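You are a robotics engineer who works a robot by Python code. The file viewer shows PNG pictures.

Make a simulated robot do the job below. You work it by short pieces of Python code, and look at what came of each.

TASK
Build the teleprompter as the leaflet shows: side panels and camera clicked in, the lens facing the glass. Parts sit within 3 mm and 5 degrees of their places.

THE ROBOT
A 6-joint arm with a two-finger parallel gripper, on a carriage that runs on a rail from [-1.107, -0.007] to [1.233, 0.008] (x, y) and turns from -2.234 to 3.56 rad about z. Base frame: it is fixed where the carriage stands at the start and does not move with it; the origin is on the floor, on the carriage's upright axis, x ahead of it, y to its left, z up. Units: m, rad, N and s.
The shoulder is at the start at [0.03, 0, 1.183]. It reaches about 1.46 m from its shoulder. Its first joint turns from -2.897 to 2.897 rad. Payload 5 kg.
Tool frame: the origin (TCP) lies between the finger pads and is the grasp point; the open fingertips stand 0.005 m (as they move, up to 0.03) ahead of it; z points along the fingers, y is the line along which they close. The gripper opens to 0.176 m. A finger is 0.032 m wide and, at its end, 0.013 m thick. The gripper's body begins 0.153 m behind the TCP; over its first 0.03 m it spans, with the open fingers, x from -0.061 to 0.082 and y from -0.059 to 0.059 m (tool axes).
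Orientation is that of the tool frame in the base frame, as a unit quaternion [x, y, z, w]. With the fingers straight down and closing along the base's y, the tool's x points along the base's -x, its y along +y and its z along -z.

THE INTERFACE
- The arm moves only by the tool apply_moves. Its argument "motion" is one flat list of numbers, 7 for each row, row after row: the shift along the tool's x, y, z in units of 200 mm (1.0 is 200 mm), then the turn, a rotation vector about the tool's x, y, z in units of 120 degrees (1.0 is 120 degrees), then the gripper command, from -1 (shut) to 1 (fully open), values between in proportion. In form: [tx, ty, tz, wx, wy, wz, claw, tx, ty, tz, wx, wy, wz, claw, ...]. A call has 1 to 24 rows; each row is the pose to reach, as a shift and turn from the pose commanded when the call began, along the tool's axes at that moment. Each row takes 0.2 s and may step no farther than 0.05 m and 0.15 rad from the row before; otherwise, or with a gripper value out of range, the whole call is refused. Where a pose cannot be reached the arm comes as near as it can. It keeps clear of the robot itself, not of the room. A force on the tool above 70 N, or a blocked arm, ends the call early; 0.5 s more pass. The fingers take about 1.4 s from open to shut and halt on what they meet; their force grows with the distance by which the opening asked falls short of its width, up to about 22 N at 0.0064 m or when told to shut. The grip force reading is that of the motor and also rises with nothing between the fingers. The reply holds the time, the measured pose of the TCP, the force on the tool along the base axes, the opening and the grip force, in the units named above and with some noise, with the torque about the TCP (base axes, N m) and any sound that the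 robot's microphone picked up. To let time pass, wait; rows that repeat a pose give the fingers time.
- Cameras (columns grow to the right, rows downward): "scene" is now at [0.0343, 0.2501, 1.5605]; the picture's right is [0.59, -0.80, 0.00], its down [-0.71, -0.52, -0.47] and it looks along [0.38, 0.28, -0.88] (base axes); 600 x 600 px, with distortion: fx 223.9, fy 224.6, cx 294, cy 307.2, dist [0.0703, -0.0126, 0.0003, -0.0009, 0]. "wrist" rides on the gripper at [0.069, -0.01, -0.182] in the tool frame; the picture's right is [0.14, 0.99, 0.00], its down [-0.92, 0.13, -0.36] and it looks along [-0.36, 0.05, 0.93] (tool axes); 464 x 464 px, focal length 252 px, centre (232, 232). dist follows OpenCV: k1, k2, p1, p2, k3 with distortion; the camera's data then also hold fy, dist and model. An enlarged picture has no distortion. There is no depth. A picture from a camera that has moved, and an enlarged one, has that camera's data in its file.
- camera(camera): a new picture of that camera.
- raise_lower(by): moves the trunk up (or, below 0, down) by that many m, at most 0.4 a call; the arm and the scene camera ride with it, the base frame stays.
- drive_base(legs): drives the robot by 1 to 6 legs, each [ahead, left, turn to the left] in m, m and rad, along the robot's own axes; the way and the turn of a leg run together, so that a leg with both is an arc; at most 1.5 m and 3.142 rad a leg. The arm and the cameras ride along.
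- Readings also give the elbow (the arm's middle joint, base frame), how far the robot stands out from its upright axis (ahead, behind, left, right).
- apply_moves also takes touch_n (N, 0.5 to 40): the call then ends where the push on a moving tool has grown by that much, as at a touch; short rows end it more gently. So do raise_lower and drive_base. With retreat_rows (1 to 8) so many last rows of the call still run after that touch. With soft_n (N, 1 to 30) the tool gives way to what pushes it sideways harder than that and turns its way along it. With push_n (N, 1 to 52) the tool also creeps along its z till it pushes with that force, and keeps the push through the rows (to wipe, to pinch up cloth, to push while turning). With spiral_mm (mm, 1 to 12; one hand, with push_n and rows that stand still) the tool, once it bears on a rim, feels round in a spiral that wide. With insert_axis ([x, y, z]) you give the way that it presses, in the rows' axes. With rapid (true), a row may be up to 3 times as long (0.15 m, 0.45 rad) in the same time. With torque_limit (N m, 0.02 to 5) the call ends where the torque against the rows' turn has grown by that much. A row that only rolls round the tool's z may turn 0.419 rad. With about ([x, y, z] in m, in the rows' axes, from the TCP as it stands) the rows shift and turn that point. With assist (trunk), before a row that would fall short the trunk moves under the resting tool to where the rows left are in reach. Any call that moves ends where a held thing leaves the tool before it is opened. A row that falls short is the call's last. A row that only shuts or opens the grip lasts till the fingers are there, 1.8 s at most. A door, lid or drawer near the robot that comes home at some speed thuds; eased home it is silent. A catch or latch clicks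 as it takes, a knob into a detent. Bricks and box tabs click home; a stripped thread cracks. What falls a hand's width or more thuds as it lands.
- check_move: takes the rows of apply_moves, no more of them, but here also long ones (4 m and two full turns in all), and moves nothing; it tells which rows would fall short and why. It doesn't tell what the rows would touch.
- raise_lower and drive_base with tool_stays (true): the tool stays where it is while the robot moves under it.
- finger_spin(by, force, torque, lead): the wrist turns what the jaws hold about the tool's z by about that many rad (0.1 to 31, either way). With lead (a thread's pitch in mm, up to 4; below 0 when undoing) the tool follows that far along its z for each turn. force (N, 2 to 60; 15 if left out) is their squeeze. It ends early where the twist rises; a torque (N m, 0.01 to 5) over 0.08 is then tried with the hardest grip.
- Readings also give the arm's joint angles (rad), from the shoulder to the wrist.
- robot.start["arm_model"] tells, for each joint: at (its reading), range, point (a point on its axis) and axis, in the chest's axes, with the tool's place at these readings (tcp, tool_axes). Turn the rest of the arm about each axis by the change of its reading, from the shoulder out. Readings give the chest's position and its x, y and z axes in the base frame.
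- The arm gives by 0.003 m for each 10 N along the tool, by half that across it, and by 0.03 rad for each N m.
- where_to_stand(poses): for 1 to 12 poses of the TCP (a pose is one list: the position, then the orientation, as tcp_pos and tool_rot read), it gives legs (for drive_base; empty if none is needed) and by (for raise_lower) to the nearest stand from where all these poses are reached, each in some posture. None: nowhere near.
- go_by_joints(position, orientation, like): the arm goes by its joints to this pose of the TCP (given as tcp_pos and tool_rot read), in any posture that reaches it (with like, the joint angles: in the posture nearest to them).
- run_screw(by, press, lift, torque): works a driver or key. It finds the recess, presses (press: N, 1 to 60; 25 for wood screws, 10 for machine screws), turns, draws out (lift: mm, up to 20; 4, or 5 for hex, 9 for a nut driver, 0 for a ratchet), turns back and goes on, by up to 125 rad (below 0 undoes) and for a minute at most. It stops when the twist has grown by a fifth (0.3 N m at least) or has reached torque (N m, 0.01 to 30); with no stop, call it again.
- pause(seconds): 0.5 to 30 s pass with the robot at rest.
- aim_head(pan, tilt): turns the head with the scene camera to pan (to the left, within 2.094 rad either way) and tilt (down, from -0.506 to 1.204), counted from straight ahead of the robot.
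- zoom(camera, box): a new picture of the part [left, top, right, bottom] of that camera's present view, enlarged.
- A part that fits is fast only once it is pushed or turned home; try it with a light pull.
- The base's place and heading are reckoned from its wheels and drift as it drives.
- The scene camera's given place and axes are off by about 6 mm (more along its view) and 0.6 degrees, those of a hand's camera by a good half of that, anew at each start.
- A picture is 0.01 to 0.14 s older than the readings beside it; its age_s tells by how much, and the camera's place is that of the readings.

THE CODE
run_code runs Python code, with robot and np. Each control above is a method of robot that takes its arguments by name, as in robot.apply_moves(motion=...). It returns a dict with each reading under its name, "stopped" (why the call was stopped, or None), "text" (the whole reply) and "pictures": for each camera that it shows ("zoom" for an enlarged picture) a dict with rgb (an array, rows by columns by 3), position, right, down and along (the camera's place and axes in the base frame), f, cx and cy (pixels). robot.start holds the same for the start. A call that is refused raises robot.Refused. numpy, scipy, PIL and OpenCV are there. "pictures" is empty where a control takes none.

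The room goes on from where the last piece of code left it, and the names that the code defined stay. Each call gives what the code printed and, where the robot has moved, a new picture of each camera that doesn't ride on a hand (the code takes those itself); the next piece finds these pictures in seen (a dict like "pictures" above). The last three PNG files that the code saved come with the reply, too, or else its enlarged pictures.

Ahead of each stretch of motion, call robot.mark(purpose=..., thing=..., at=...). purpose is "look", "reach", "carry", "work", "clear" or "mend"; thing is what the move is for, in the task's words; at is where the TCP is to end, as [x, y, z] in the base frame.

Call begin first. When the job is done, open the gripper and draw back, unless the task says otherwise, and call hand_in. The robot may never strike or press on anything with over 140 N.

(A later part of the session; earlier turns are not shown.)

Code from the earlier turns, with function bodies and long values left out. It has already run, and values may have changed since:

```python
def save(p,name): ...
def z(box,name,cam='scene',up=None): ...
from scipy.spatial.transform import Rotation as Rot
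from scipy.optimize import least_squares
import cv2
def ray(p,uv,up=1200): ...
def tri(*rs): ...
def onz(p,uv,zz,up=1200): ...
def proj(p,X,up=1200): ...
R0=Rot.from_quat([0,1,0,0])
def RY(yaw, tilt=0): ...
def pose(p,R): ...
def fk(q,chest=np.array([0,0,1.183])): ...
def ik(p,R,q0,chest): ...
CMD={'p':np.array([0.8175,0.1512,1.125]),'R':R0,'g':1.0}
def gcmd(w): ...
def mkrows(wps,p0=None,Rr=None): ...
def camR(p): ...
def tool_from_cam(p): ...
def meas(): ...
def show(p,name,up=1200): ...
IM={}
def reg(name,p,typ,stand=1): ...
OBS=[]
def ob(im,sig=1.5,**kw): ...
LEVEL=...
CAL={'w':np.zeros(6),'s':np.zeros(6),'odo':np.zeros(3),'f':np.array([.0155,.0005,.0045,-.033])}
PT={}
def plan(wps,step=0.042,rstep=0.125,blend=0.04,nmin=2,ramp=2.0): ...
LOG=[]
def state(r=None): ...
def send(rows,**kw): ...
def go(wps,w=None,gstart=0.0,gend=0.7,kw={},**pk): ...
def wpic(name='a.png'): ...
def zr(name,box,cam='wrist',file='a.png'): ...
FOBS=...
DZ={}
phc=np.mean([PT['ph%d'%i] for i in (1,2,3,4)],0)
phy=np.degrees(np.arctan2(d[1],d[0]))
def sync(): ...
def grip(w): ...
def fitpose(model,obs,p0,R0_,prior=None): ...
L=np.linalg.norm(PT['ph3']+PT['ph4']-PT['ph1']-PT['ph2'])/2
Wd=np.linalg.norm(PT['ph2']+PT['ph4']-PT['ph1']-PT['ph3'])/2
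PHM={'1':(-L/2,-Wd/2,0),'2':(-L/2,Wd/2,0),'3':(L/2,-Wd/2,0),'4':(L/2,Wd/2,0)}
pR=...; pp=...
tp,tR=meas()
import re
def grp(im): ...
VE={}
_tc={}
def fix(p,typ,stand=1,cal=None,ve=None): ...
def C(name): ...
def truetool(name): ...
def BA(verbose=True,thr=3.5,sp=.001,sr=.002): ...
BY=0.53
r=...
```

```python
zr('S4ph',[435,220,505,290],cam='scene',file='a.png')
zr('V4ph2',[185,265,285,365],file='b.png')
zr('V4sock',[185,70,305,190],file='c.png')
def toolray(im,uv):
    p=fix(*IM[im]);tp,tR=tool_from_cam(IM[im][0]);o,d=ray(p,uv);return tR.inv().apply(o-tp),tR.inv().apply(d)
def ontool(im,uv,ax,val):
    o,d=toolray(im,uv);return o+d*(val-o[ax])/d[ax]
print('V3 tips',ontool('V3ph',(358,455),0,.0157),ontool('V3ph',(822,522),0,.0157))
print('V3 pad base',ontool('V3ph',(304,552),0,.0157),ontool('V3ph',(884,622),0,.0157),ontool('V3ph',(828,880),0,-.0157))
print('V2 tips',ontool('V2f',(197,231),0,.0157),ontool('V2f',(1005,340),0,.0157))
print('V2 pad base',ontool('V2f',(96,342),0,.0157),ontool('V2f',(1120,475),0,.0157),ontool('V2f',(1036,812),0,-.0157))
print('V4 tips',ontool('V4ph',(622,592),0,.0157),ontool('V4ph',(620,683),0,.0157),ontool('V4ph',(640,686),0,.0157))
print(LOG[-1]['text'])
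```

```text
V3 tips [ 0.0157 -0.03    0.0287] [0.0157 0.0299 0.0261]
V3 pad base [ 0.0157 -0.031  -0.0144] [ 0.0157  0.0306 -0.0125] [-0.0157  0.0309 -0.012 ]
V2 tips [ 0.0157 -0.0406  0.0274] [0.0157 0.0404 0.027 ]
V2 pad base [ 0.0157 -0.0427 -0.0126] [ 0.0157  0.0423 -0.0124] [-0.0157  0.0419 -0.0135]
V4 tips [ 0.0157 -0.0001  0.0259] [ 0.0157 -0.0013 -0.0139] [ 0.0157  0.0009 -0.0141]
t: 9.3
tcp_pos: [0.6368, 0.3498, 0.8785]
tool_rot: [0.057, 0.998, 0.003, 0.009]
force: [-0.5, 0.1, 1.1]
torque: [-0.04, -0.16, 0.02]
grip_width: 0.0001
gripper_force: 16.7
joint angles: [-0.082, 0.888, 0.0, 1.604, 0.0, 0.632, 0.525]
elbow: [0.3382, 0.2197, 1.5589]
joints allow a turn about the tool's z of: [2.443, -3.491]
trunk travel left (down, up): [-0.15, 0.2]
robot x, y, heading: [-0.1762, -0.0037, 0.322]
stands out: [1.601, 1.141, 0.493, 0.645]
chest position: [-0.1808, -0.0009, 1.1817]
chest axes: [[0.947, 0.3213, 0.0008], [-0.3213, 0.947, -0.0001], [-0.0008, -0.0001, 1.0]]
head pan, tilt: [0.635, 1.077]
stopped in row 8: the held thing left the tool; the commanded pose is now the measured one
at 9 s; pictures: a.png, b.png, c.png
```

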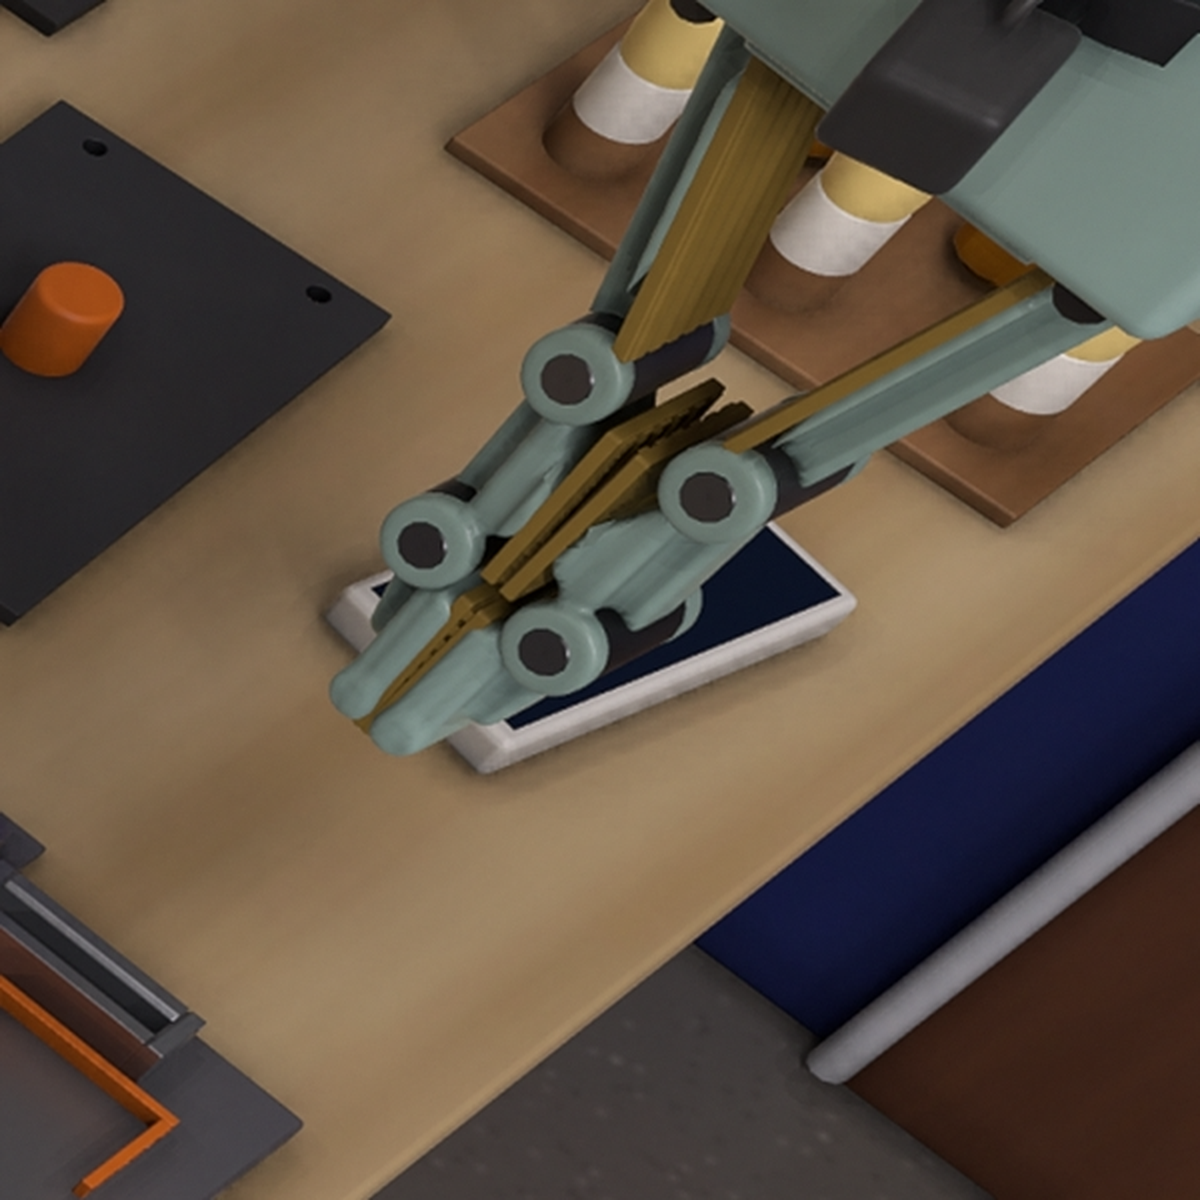

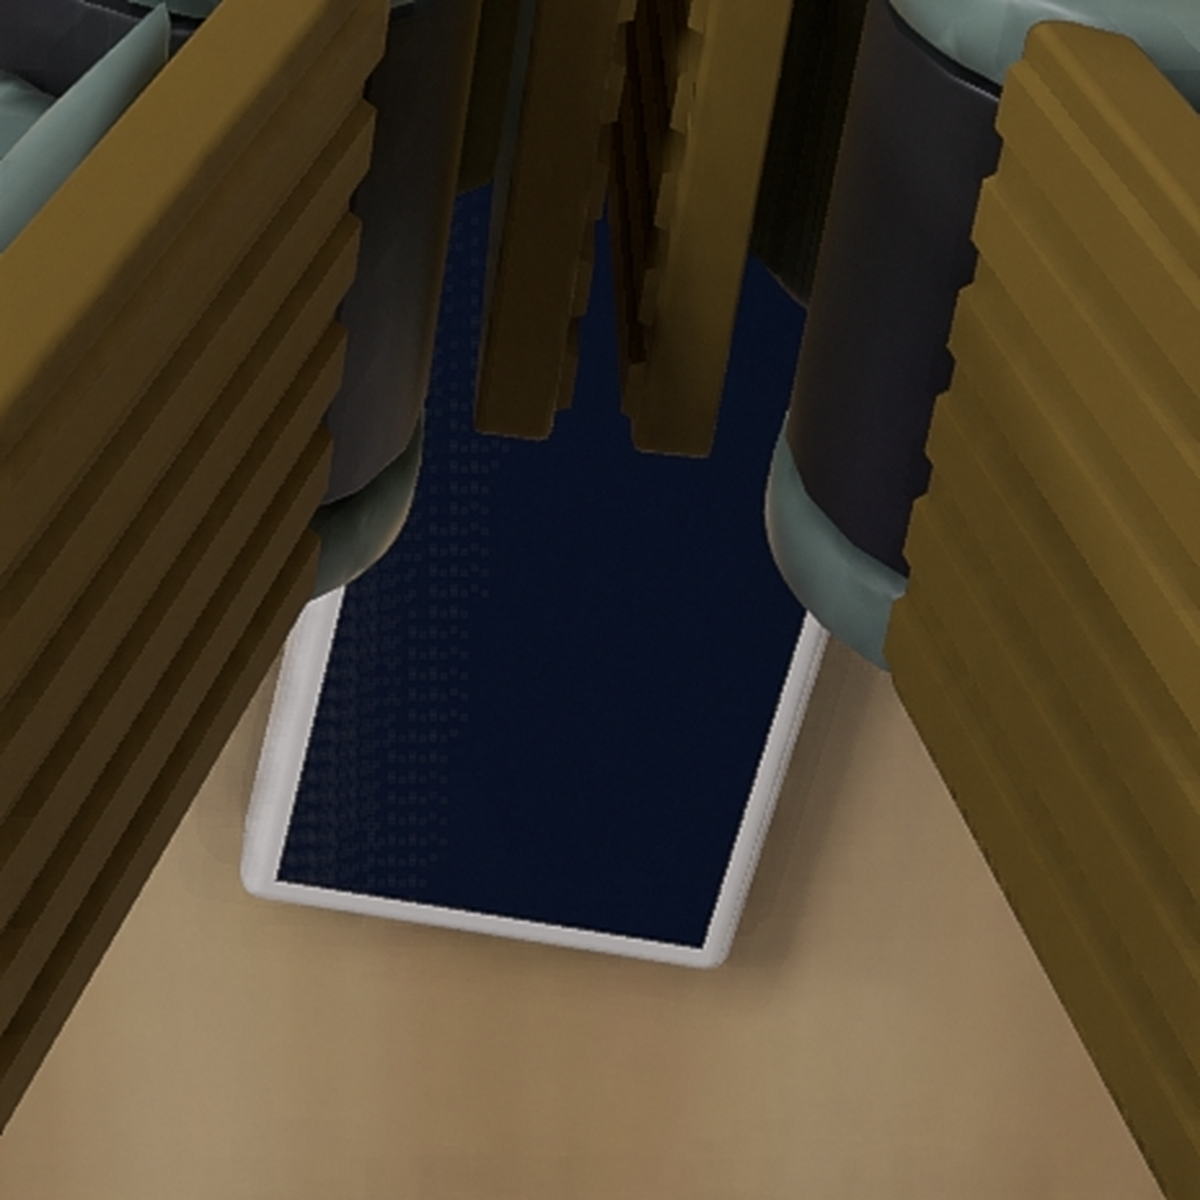

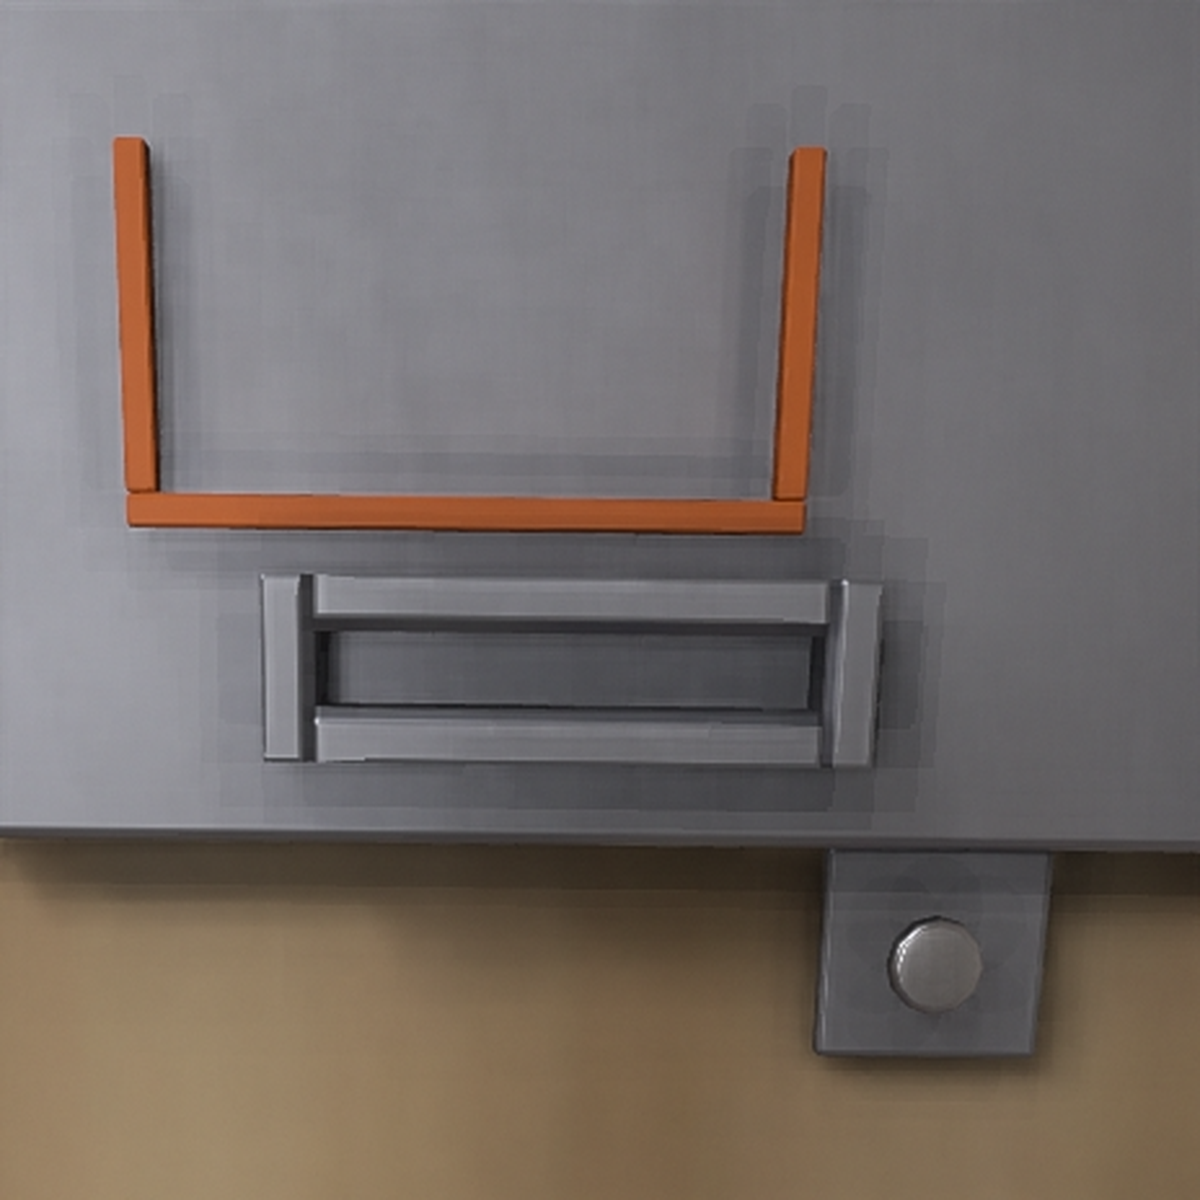

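```python
ob('V4ph',bFR=(272,273),sR=(876,356),lc1=(1058,704),lh1=(1151,752))
ob('V4b',btn=(1104,640),lc1=(262,970),lc2=(808,955),lh1=(350,1014),lh2=(713,1000),sR=(88,638))
ob('V4sock',sR=(937,965),kR1=(129,138),kR2=(811,149),kRa=(129,526),kRb=(805,533),oR1=(263,575),oR2=(883,585),oR3=(266,759),oR4=(874,766))
ob('V1base',kRa=(157,757),kRb=(399,877),oR1=(199,803),oR2=(414,910),oR3=(169,866),oR4=(386,970),oL1=(415,138),oL2=(746,322),oL3=(382,215),oL4=(708,396),kLa=(371,239),kLb=(626,379),
   oC1=(817,696),oC2=(927,753),oC3=(730,858),oC4=(839,916))
ob('V1cam',oC1=(441,83),oC2=(610,171),oC3=(315,329),oC4=(480,414))
ob('Wb',oR1=(271,261),oR2=(576,312),oR3=(241,370),oR4=(544,418),kRa=(187,236),kRb=(531,281),sig=2.5)
ob('S0base',oR1=(935,558),oR2=(771,470),oR3=(963,523),oR4=(800,433),oL1=(715,952),oL2=(470,801),oL3=(749,909),oL4=(504,762),oC1=(449,515),oC2=(371,470),oC3=(526,426),oC4=(448,381),kRa=(964,607),kRb=(779,503),sig=2)
ob('S1base',oR1=(1001,754),oR2=(822,619),oR3=(1038,727),oR4=(862,587),oL1=(672,1064),oL2=(422,847),oL3=(713,1036),oL4=(465,818),oC1=(470,560),oC2=(394,492),oC3=(577,489),oC4=(499,424),kRa=(1015,809),kRb=(820,652),sig=2)
LEVEL+=[['oR1','oR2','oR3','oR4','oL1','oL2','oL3','oL4'],['oC1','oC2','oC3','oC4']];LEVEL[4]+=['kRa','kRb','kLa','kLb']
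BA('o|k|s|ph')
print([onz(C('V4ph2'),uv,PT['ph1'][2]) for uv in [(274,881),(704,949),(345,586),(807,610)]])
```

```text
rms 0.7453857217845719 {'w': array([-2.26, -1.31,  0.55,  0.44, -1.55,  2.74]), 's': array([-0.86,  8.76, -4.47,  3.09,  8.53,  3.42]), 'odo': array([-0.1 ,  0.87, -0.15]), 'f': array([ 15.76,   1.21,   4.21, -38.22])} {0.0801: np.float64(0.02401452442485745)}
sd [0.39 0.49 1.35 1.74 1.74 1.24 2.15 2.09 2.62 2.12 2.06 2.12 1.21 1.18 1.43 0.15 0.47 0.96 1.03 0.8 ]
S0 [-0.3 -0.1  0.4 -1.4 -0.2 -0.4]
S1 [ 0.  -0.1 -0.5  1.2  0.2 -0. ]
V1 [ 1.5  0.5  0.7 -0.3 -0.8  0.6]
V2 [ 0.4  0.7 -0.1  1.1 -0.7 -1. ]
V3 [-0.8 -0.7  0.1 -0.   0.   0.8]
V4 [-1.  -0.6 -0.  -0.2 -0.5  0.1]
W [ 0.3  0.3 -0.6 -0.1 -0.9 -0.7]
  res ('S0base', 'oR1', array([3.1494, 4.3647]))
  res ('S0base', 'oR2', array([-2.9569, -2.6153]))
  res ('S0base', 'oR4', array([-6.0191, -1.9588]))
  res ('S0base', 'oL1', array([4.5943, 0.6161]))
  res ('S0base', 'oC1', array([3.4891, 5.1391]))
  res ('S0base', 'oC4', array([-3.6988, -1.0538]))
  res ('S0base', 'kRb', array([-3.8507, -1.6677]))
  res ('S1base', 'oR2', array([ 0.5793, -7.0924]))
  res ('S1base', 'oR4', array([-2.0233, -3.1818]))
  res ('S1base', 'oL1', array([-4.5728,  0.639 ]))
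  res ('S1base', 'oC1', array([ 7.4969, -0.6803]))
  res ('V1cam', 'oC1', array([3.5885, 0.5109]))
  res ('V2lid', 'lc1', array([-3.8465, -0.6165]))
  res ('V4b', 'lc1', array([4.5387, 3.3516]))
  res ('V4ph', 'lc1', array([5.7295, 4.7989]))
  res ('Wb', 'kRb', array([-3.3433,  9.4851]))
kL1 [0.4648 0.3135 0.7929] [0.9 0.7 1.8]
kL2 [0.4644 0.3757 0.793 ] [0.9 0.7 1.8]
kLa [0.4327 0.3121 0.793 ] [0.9 0.8 1.8]
kLb [0.4322 0.3765 0.793 ] [0.9 0.8 1.8]
kR1 [0.5248 0.3136 0.7929] [0.8 0.6 1.7]
kR2 [0.5244 0.3759 0.7929] [0.8 0.6 1.7]
kRa [0.5573 0.3126 0.793 ] [0.8 0.6 1.8]
kRb [0.5566 0.3777 0.7931] [0.8 0.6 1.8]
knob [0.7408 0.4919 0.8047] [0.8 0.7 1.7]
oC1 [0.4734 0.445  0.8245] [0.8 0.7 1.7]
oC2 [0.4731 0.4739 0.8245] [0.9 0.7 1.7]
oC3 [0.5139 0.445  0.8246] [0.8 0.7 1.7]
oC4 [0.5139 0.4741 0.8246] [0.8 0.7 1.7]
oL1 [0.4117 0.3133 0.8003] [0.9 0.8 1.7]
oL2 [0.4108 0.3952 0.8003] [0.9 0.7 1.7]
oL3 [0.4282 0.313  0.8002] [0.9 0.7 1.7]
oL4 [0.4276 0.3947 0.8002] [0.9 0.7 1.7]
oR1 [0.5615 0.326  0.8003] [0.8 0.6 1.7]
oR2 [0.5612 0.3844 0.8001] [0.8 0.6 1.7]
oR3 [0.578  0.326  0.8002] [0.7 0.6 1.7]
oR4 [0.5775 0.3847 0.8002] [0.8 0.6 1.7]
ph1 [0.7241 0.3414 0.7934] [0.8 0.6 1.7]
ph2 [0.7364 0.3897 0.7935] [0.8 0.6 1.7]
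ph3 [0.8285 0.3151 0.7933] [1.  0.7 1.7]
ph4 [0.8408 0.3632 0.7934] [1.  0.7 1.7]
sL [0.3899 0.3936 0.7859] [1.  0.8 1.8]
sR [0.598  0.3955 0.7858] [0.8 0.6 1.8]
[array([0.8282, 0.3175, 0.7934]), array([0.8378, 0.367 , 0.7934]), array([0.7861, 0.326 , 0.7934]), array([0.7887, 0.3764, 0.7934])]
at 9 s; pictures: none, as the robot has not moved
```

```python
phc=np.array([0.7803,0.3526]);phy=-11.1
robot.mark(purpose='mend',thing='phone',at=[0.7803,0.3526,0.809])
r=go([((phc[0],phc[1],0.868),RY(phy)),((phc[0],phc[1],0.826),RY(phy))],w=0.072,gend=0.25,blend=0.03)
wpic()
r=go([((phc[0],phc[1],0.802),RY(phy))],step=0.004,ramp=1,kw=dict(touch_n=3))
print(r['tcp_pos'])
zr('V5ph',[150,130,330,310],file='b.png');zr('S5ph',[435,220,505,290],cam='scene',file='c.png');
```

```text
stopped: None | t 11.5 F [0.2, -0.2, 1.1] T [0.01, -0.02, 0.0] w 0.0717 gf 0.1 q [-0.024, 1.119, 0.0, 1.152, 0.003, 0.873, 0.545]
   ["joints allow a turn about the tool's z of: [2.443, -3.491]"]
  tcp [0.7797 0.3515 0.825 ] err mm [-0.58 -1.08 -0.96] rot err mrad [ 0.6  1.9 -3.3]
stopped: stopped in row 6: the force on the tool changed by as much as was asked; the commanded pose now lies on the row's line, as far along as the tool got | t 13.2 F [-0.1, 0.9, 1.1] T [-0.01, -0.01, 0.01] w 0.0717 gf 0.1 q [-0.024, 1.134, 0.0, 1.152, 0.003, 0.859, 0.546]
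   ["joints allow a turn about the tool's z of: [2.443, -3.491]", "stopped in row 6: the force on the tool changed by as much as was asked; the commanded pose now lies on the row's line, as far along as the tool got"]
  tcp [0.7782 0.3502 0.8083] err mm [0. 0. 0.] rot err mrad [0. 0. 0.]
[0.7803, 0.3505, 0.8097]
at 13 s; pictures: scene, a.png, b.png, c.png
```

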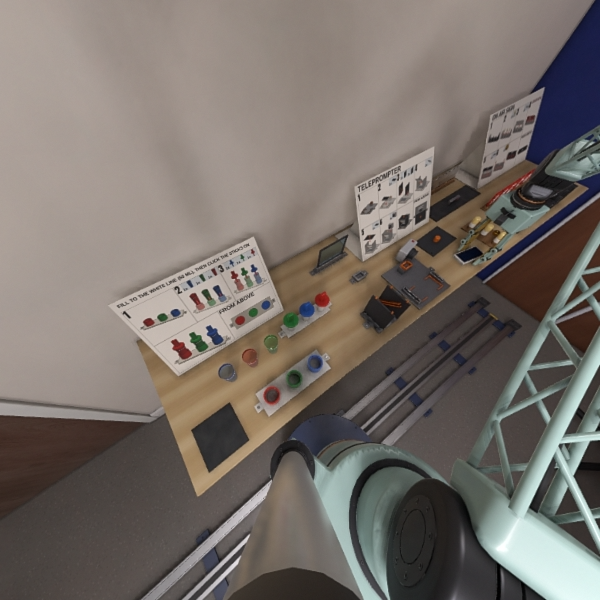

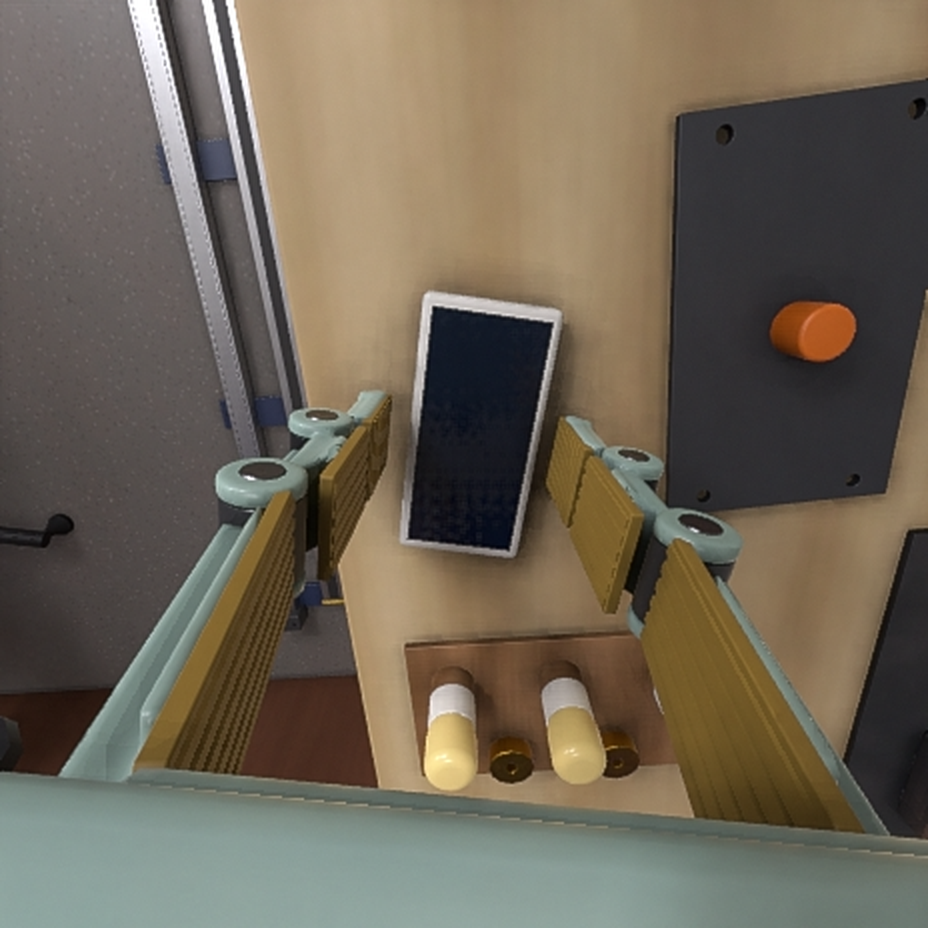

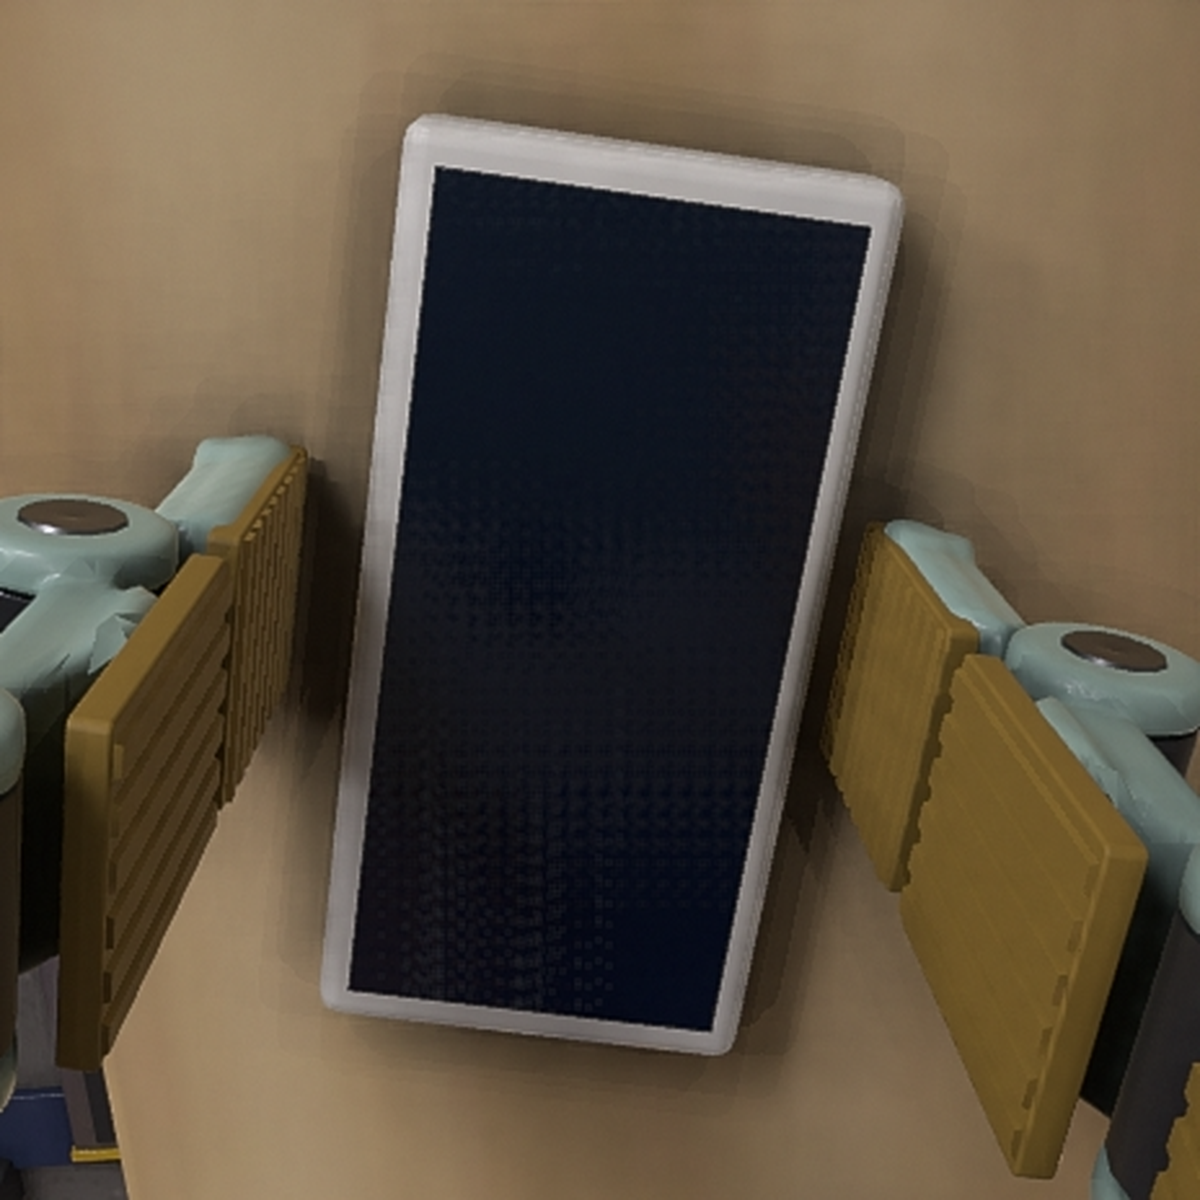

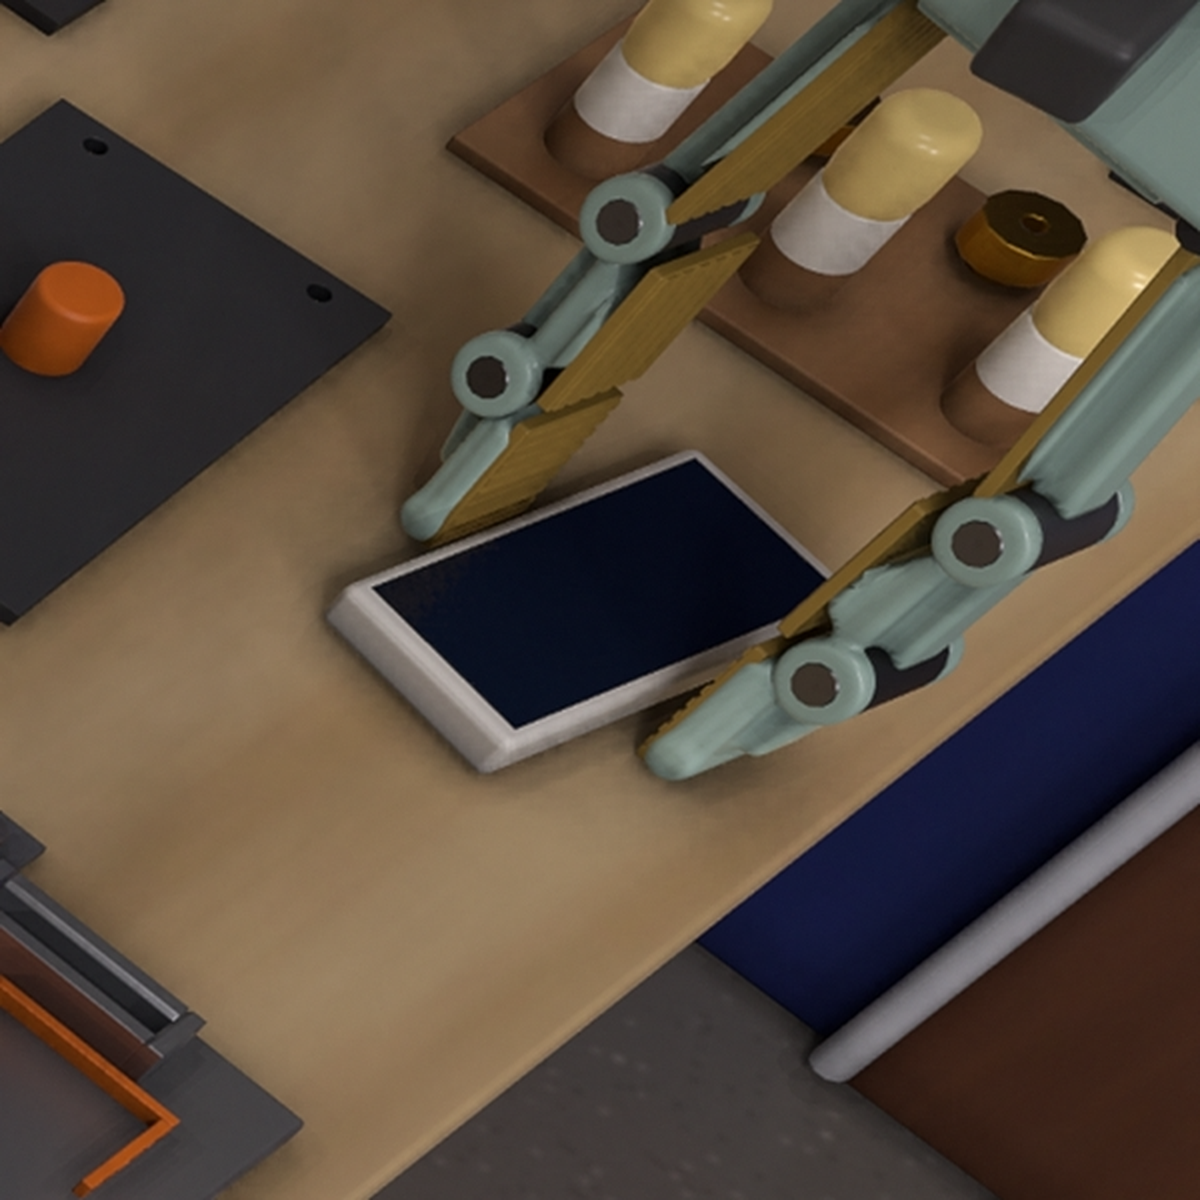

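```python
def intool(model,obs,p0,R0_):
    pp,pR=fitpose(model,obs,np.array(p0,float),R0_);tp,tR=truetool(obs[0][0])
    return tR.inv().apply(pp-tp),tR.inv()*pR,pp,pR
a,b,_,_=intool(PHM,[('V5ph','1',(435,166)),('V5ph','2',(871,227)),('V5ph','3',(348,990)),('V5ph','4',(712,1032))],(0.78,0.3526,0.7934),Rot.from_euler('z',-11,degrees=True))
print(a,(b*R0).as_rotvec(degrees=True))
CMD['p']=np.array([0.7795,0.351,0.809]);CMD['R']=RY(phy)
r=send([(CMD['p']+CMD['R'].apply([0,a[1]*0.7,-0.0003]),CMD['R'],gcmd(0.066))])
r=grip(0)
robot.mark(purpose='carry',thing='phone',at=[0.4948,0.3445,0.817])
r=go([(CMD['p']+[0,0,0.02],CMD['R'])],step=0.008)
zr('V6ph',[150,130,330,310],file='b.png');zr('S6ph',[435,215,505,285],cam='scene',file='c.png');
```

```text
fit res [-0.   0.1  0.1 -0.2  0.3  0.1 -0.4  0.1]
[-0.0008  0.0017  0.0158] [-0.0363  0.0921 -0.1639]
stopped: None | t 13.9 F [0.7, -0.3, 1.4] T [0.01, -0.08, -0.01] w 0.0655 gf 0.1 q [-0.026, 1.138, 0.0, 1.145, 0.003, 0.864, 0.548]
   ["joints allow a turn about the tool's z of: [2.443, -3.491]"]
  tcp [0.7822 0.353  0.8082] err mm [ 2.52  0.87 -1.09] rot err mrad [ 2.6  2.3 -2.8]
stopped: None | t 14.9 F [0.3, 0.4, 2.9] T [-0.03, 0.02, -0.03] w 0.0581 gf 21.3 q [-0.026, 1.136, 0.0, 1.147, 0.0, 0.86, 0.548]
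   ['mean force: [-0.26, -0.15, 1.41]', "joints allow a turn about the tool's z of: [2.443, -3.491]"]
  tcp [0.7803 0.353  0.8092] err mm [ 0.62  0.83 -0.13] rot err mrad [ 0.4  2.9 -0.5]
stopped: None | t 16.1 F [-0.1, -0.1, -1.6] T [0.0, -0.01, -0.02] w 0.0581 gf 21.4 q [-0.026, 1.115, 0.0, 1.15, 0.0, 0.878, 0.548]
   ["joints allow a turn about the tool's z of: [2.443, -3.491]"]
  tcp [0.7793 0.3523 0.8283] err mm [-0.39  0.13 -1.01] rot err mrad [-0.2  1.3 -1.8]
at 16 s; pictures: scene, b.png, c.png
```

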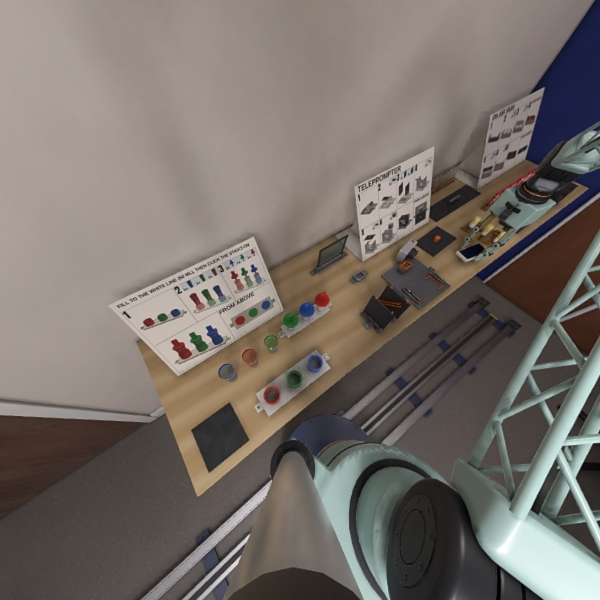

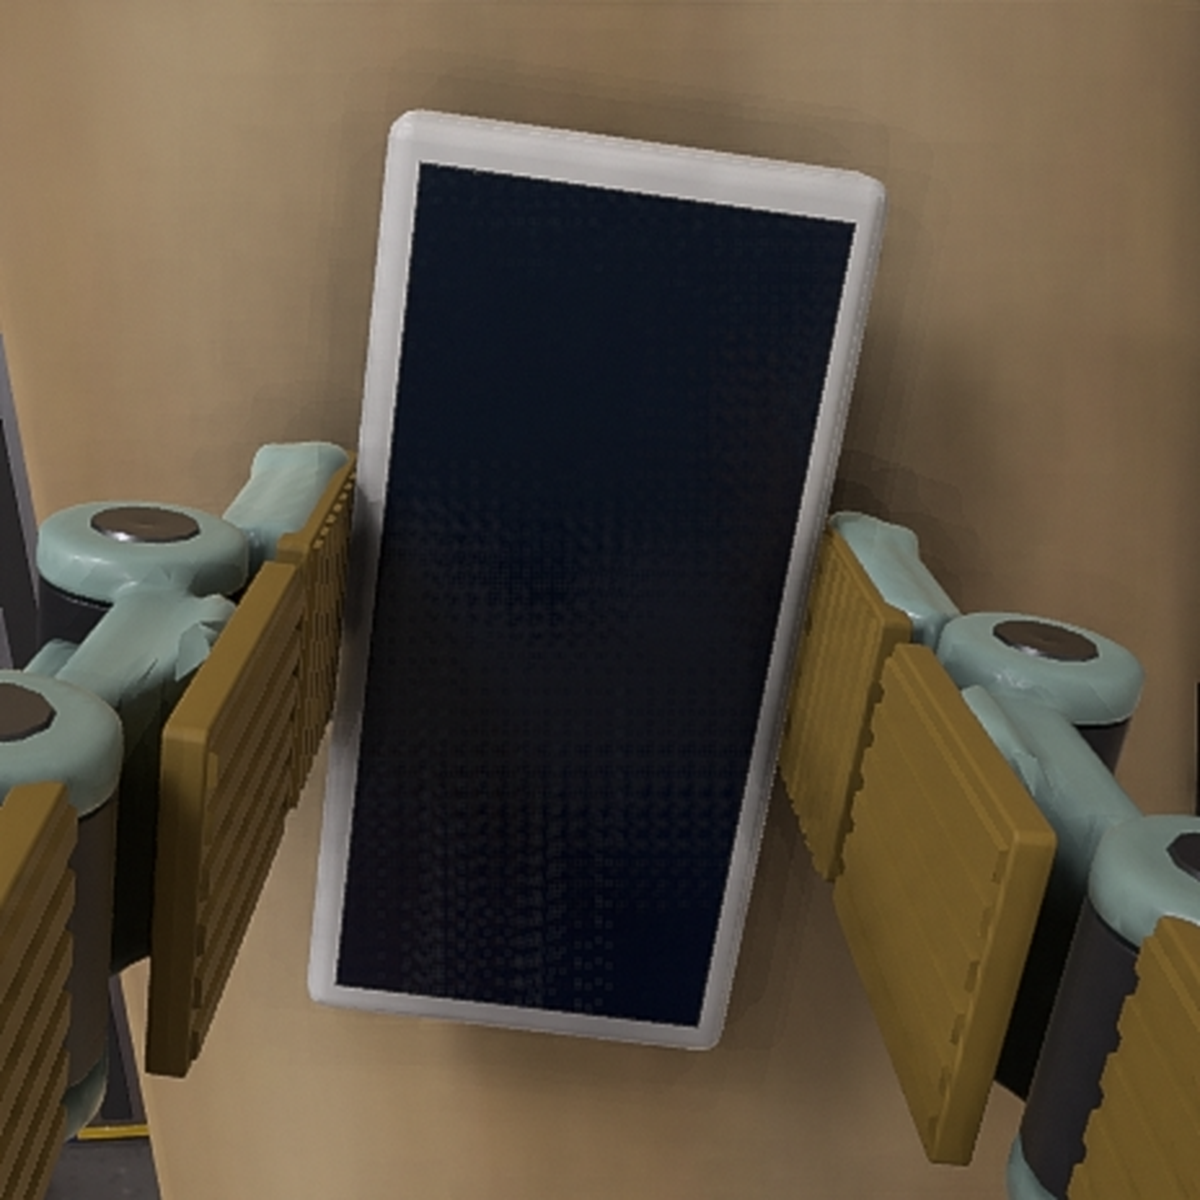

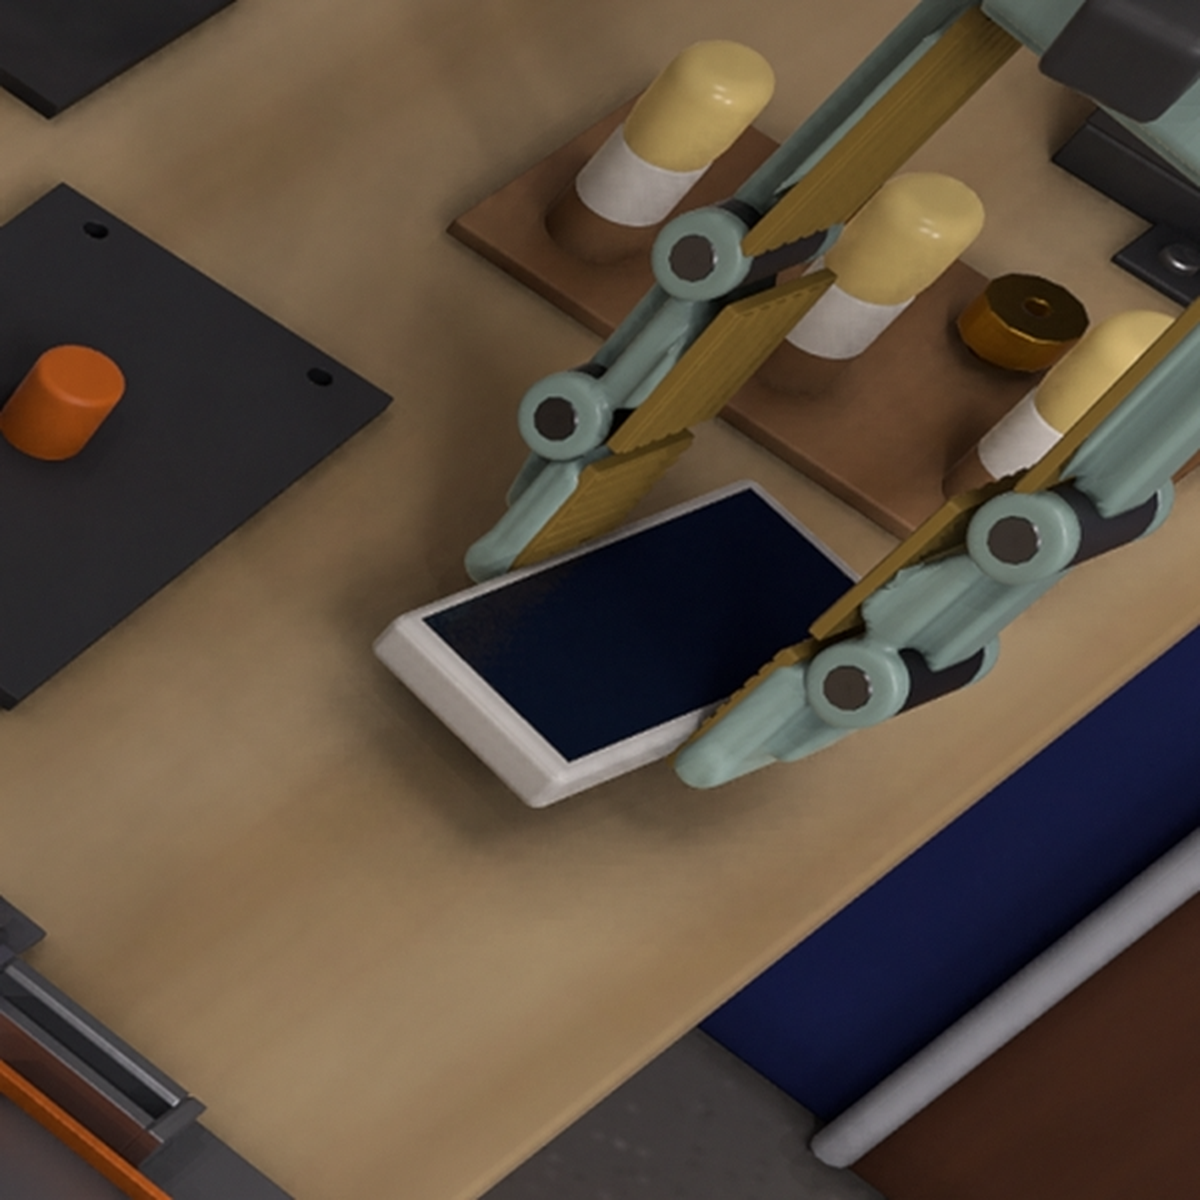

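```python
PHa,PHb,_,_=intool(PHM,[('V6ph','1',(419,162)),('V6ph','2',(855,224)),('V6ph','3',(335,985)),('V6ph','4',(699,1027))],(0.78,0.3526,0.812),Rot.from_euler('z',-11,degrees=True))
print(PHa,(PHb*R0).as_rotvec(degrees=True))
bc=(PT['kRa']+PT['kRb']+PT['kLa']+PT['kLb'])/4;print(bc)
tg=bc-RY(BY).apply(PHa)
r=go([((0.77,0.352,0.853),RY(-10)),((tg[0]+0.005,tg[1],0.853),RY(BY)),((tg[0],tg[1],0.832),RY(BY))],step=0.032,blend=0.03)
print(r['tcp_pos'])
wpic()
zr('V7ph',[160,100,350,290],file='b.png');zr('S7',[385,245,455,315],cam='scene',file='c.png')
for im in ['V7ph']:
    for n in PT:
        uv=proj(C(im),PT[n])
        if 0<uv[0]<1200 and 0<uv[1]<1200: print(im,n,uv.round(1))
```

```text
fit res [ 0.   0.5  0.2 -0.7  0.5  0.  -0.8  0.2]
[-0.0007 -0.0002  0.0162] [-0.0878  0.3394 -0.1634]
[0.4947 0.3447 0.793 ]
stopped: None | t 19.0 F [0.7, 0.4, -0.1] T [0.0, 0.0, 0.0] w 0.0581 gf 21.3 q [-0.154, 0.834, 0.0, 1.927, 0.003, 0.38, 0.476]
   ["joints allow a turn about the tool's z of: [2.443, -3.491]"]
  tcp [0.4937 0.3469 0.8323] err mm [-0.33  2.08  0.31] rot err mrad [ 1.  -0.3 -7.2]
[0.4943, 0.3458, 0.832]
V7ph kL1 [268. 506.]
V7ph kL2 [712.2 564.6]
V7ph kR1 [231.  901.1]
V7ph kR2 [637. 950.]
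V7ph kLa [280.7 258.6]
V7ph kLb [765.3 326. ]
V7ph kRa [ 206.6 1086.6]
V7ph kRb [ 611.9 1131.7]
V7ph oC3 [1182.2 1044.6]
V7ph oL1 [301.9  80.4]
V7ph oL2 [959.8 172.7]
V7ph oL3 [285.6 223.4]
V7ph oL4 [922.9 313.1]
V7ph oR1 [ 283.9 1144.4]
V7ph oR2 [ 653.3 1185.7]
at 19 s; pictures: scene, a.png, b.png, c.png
```

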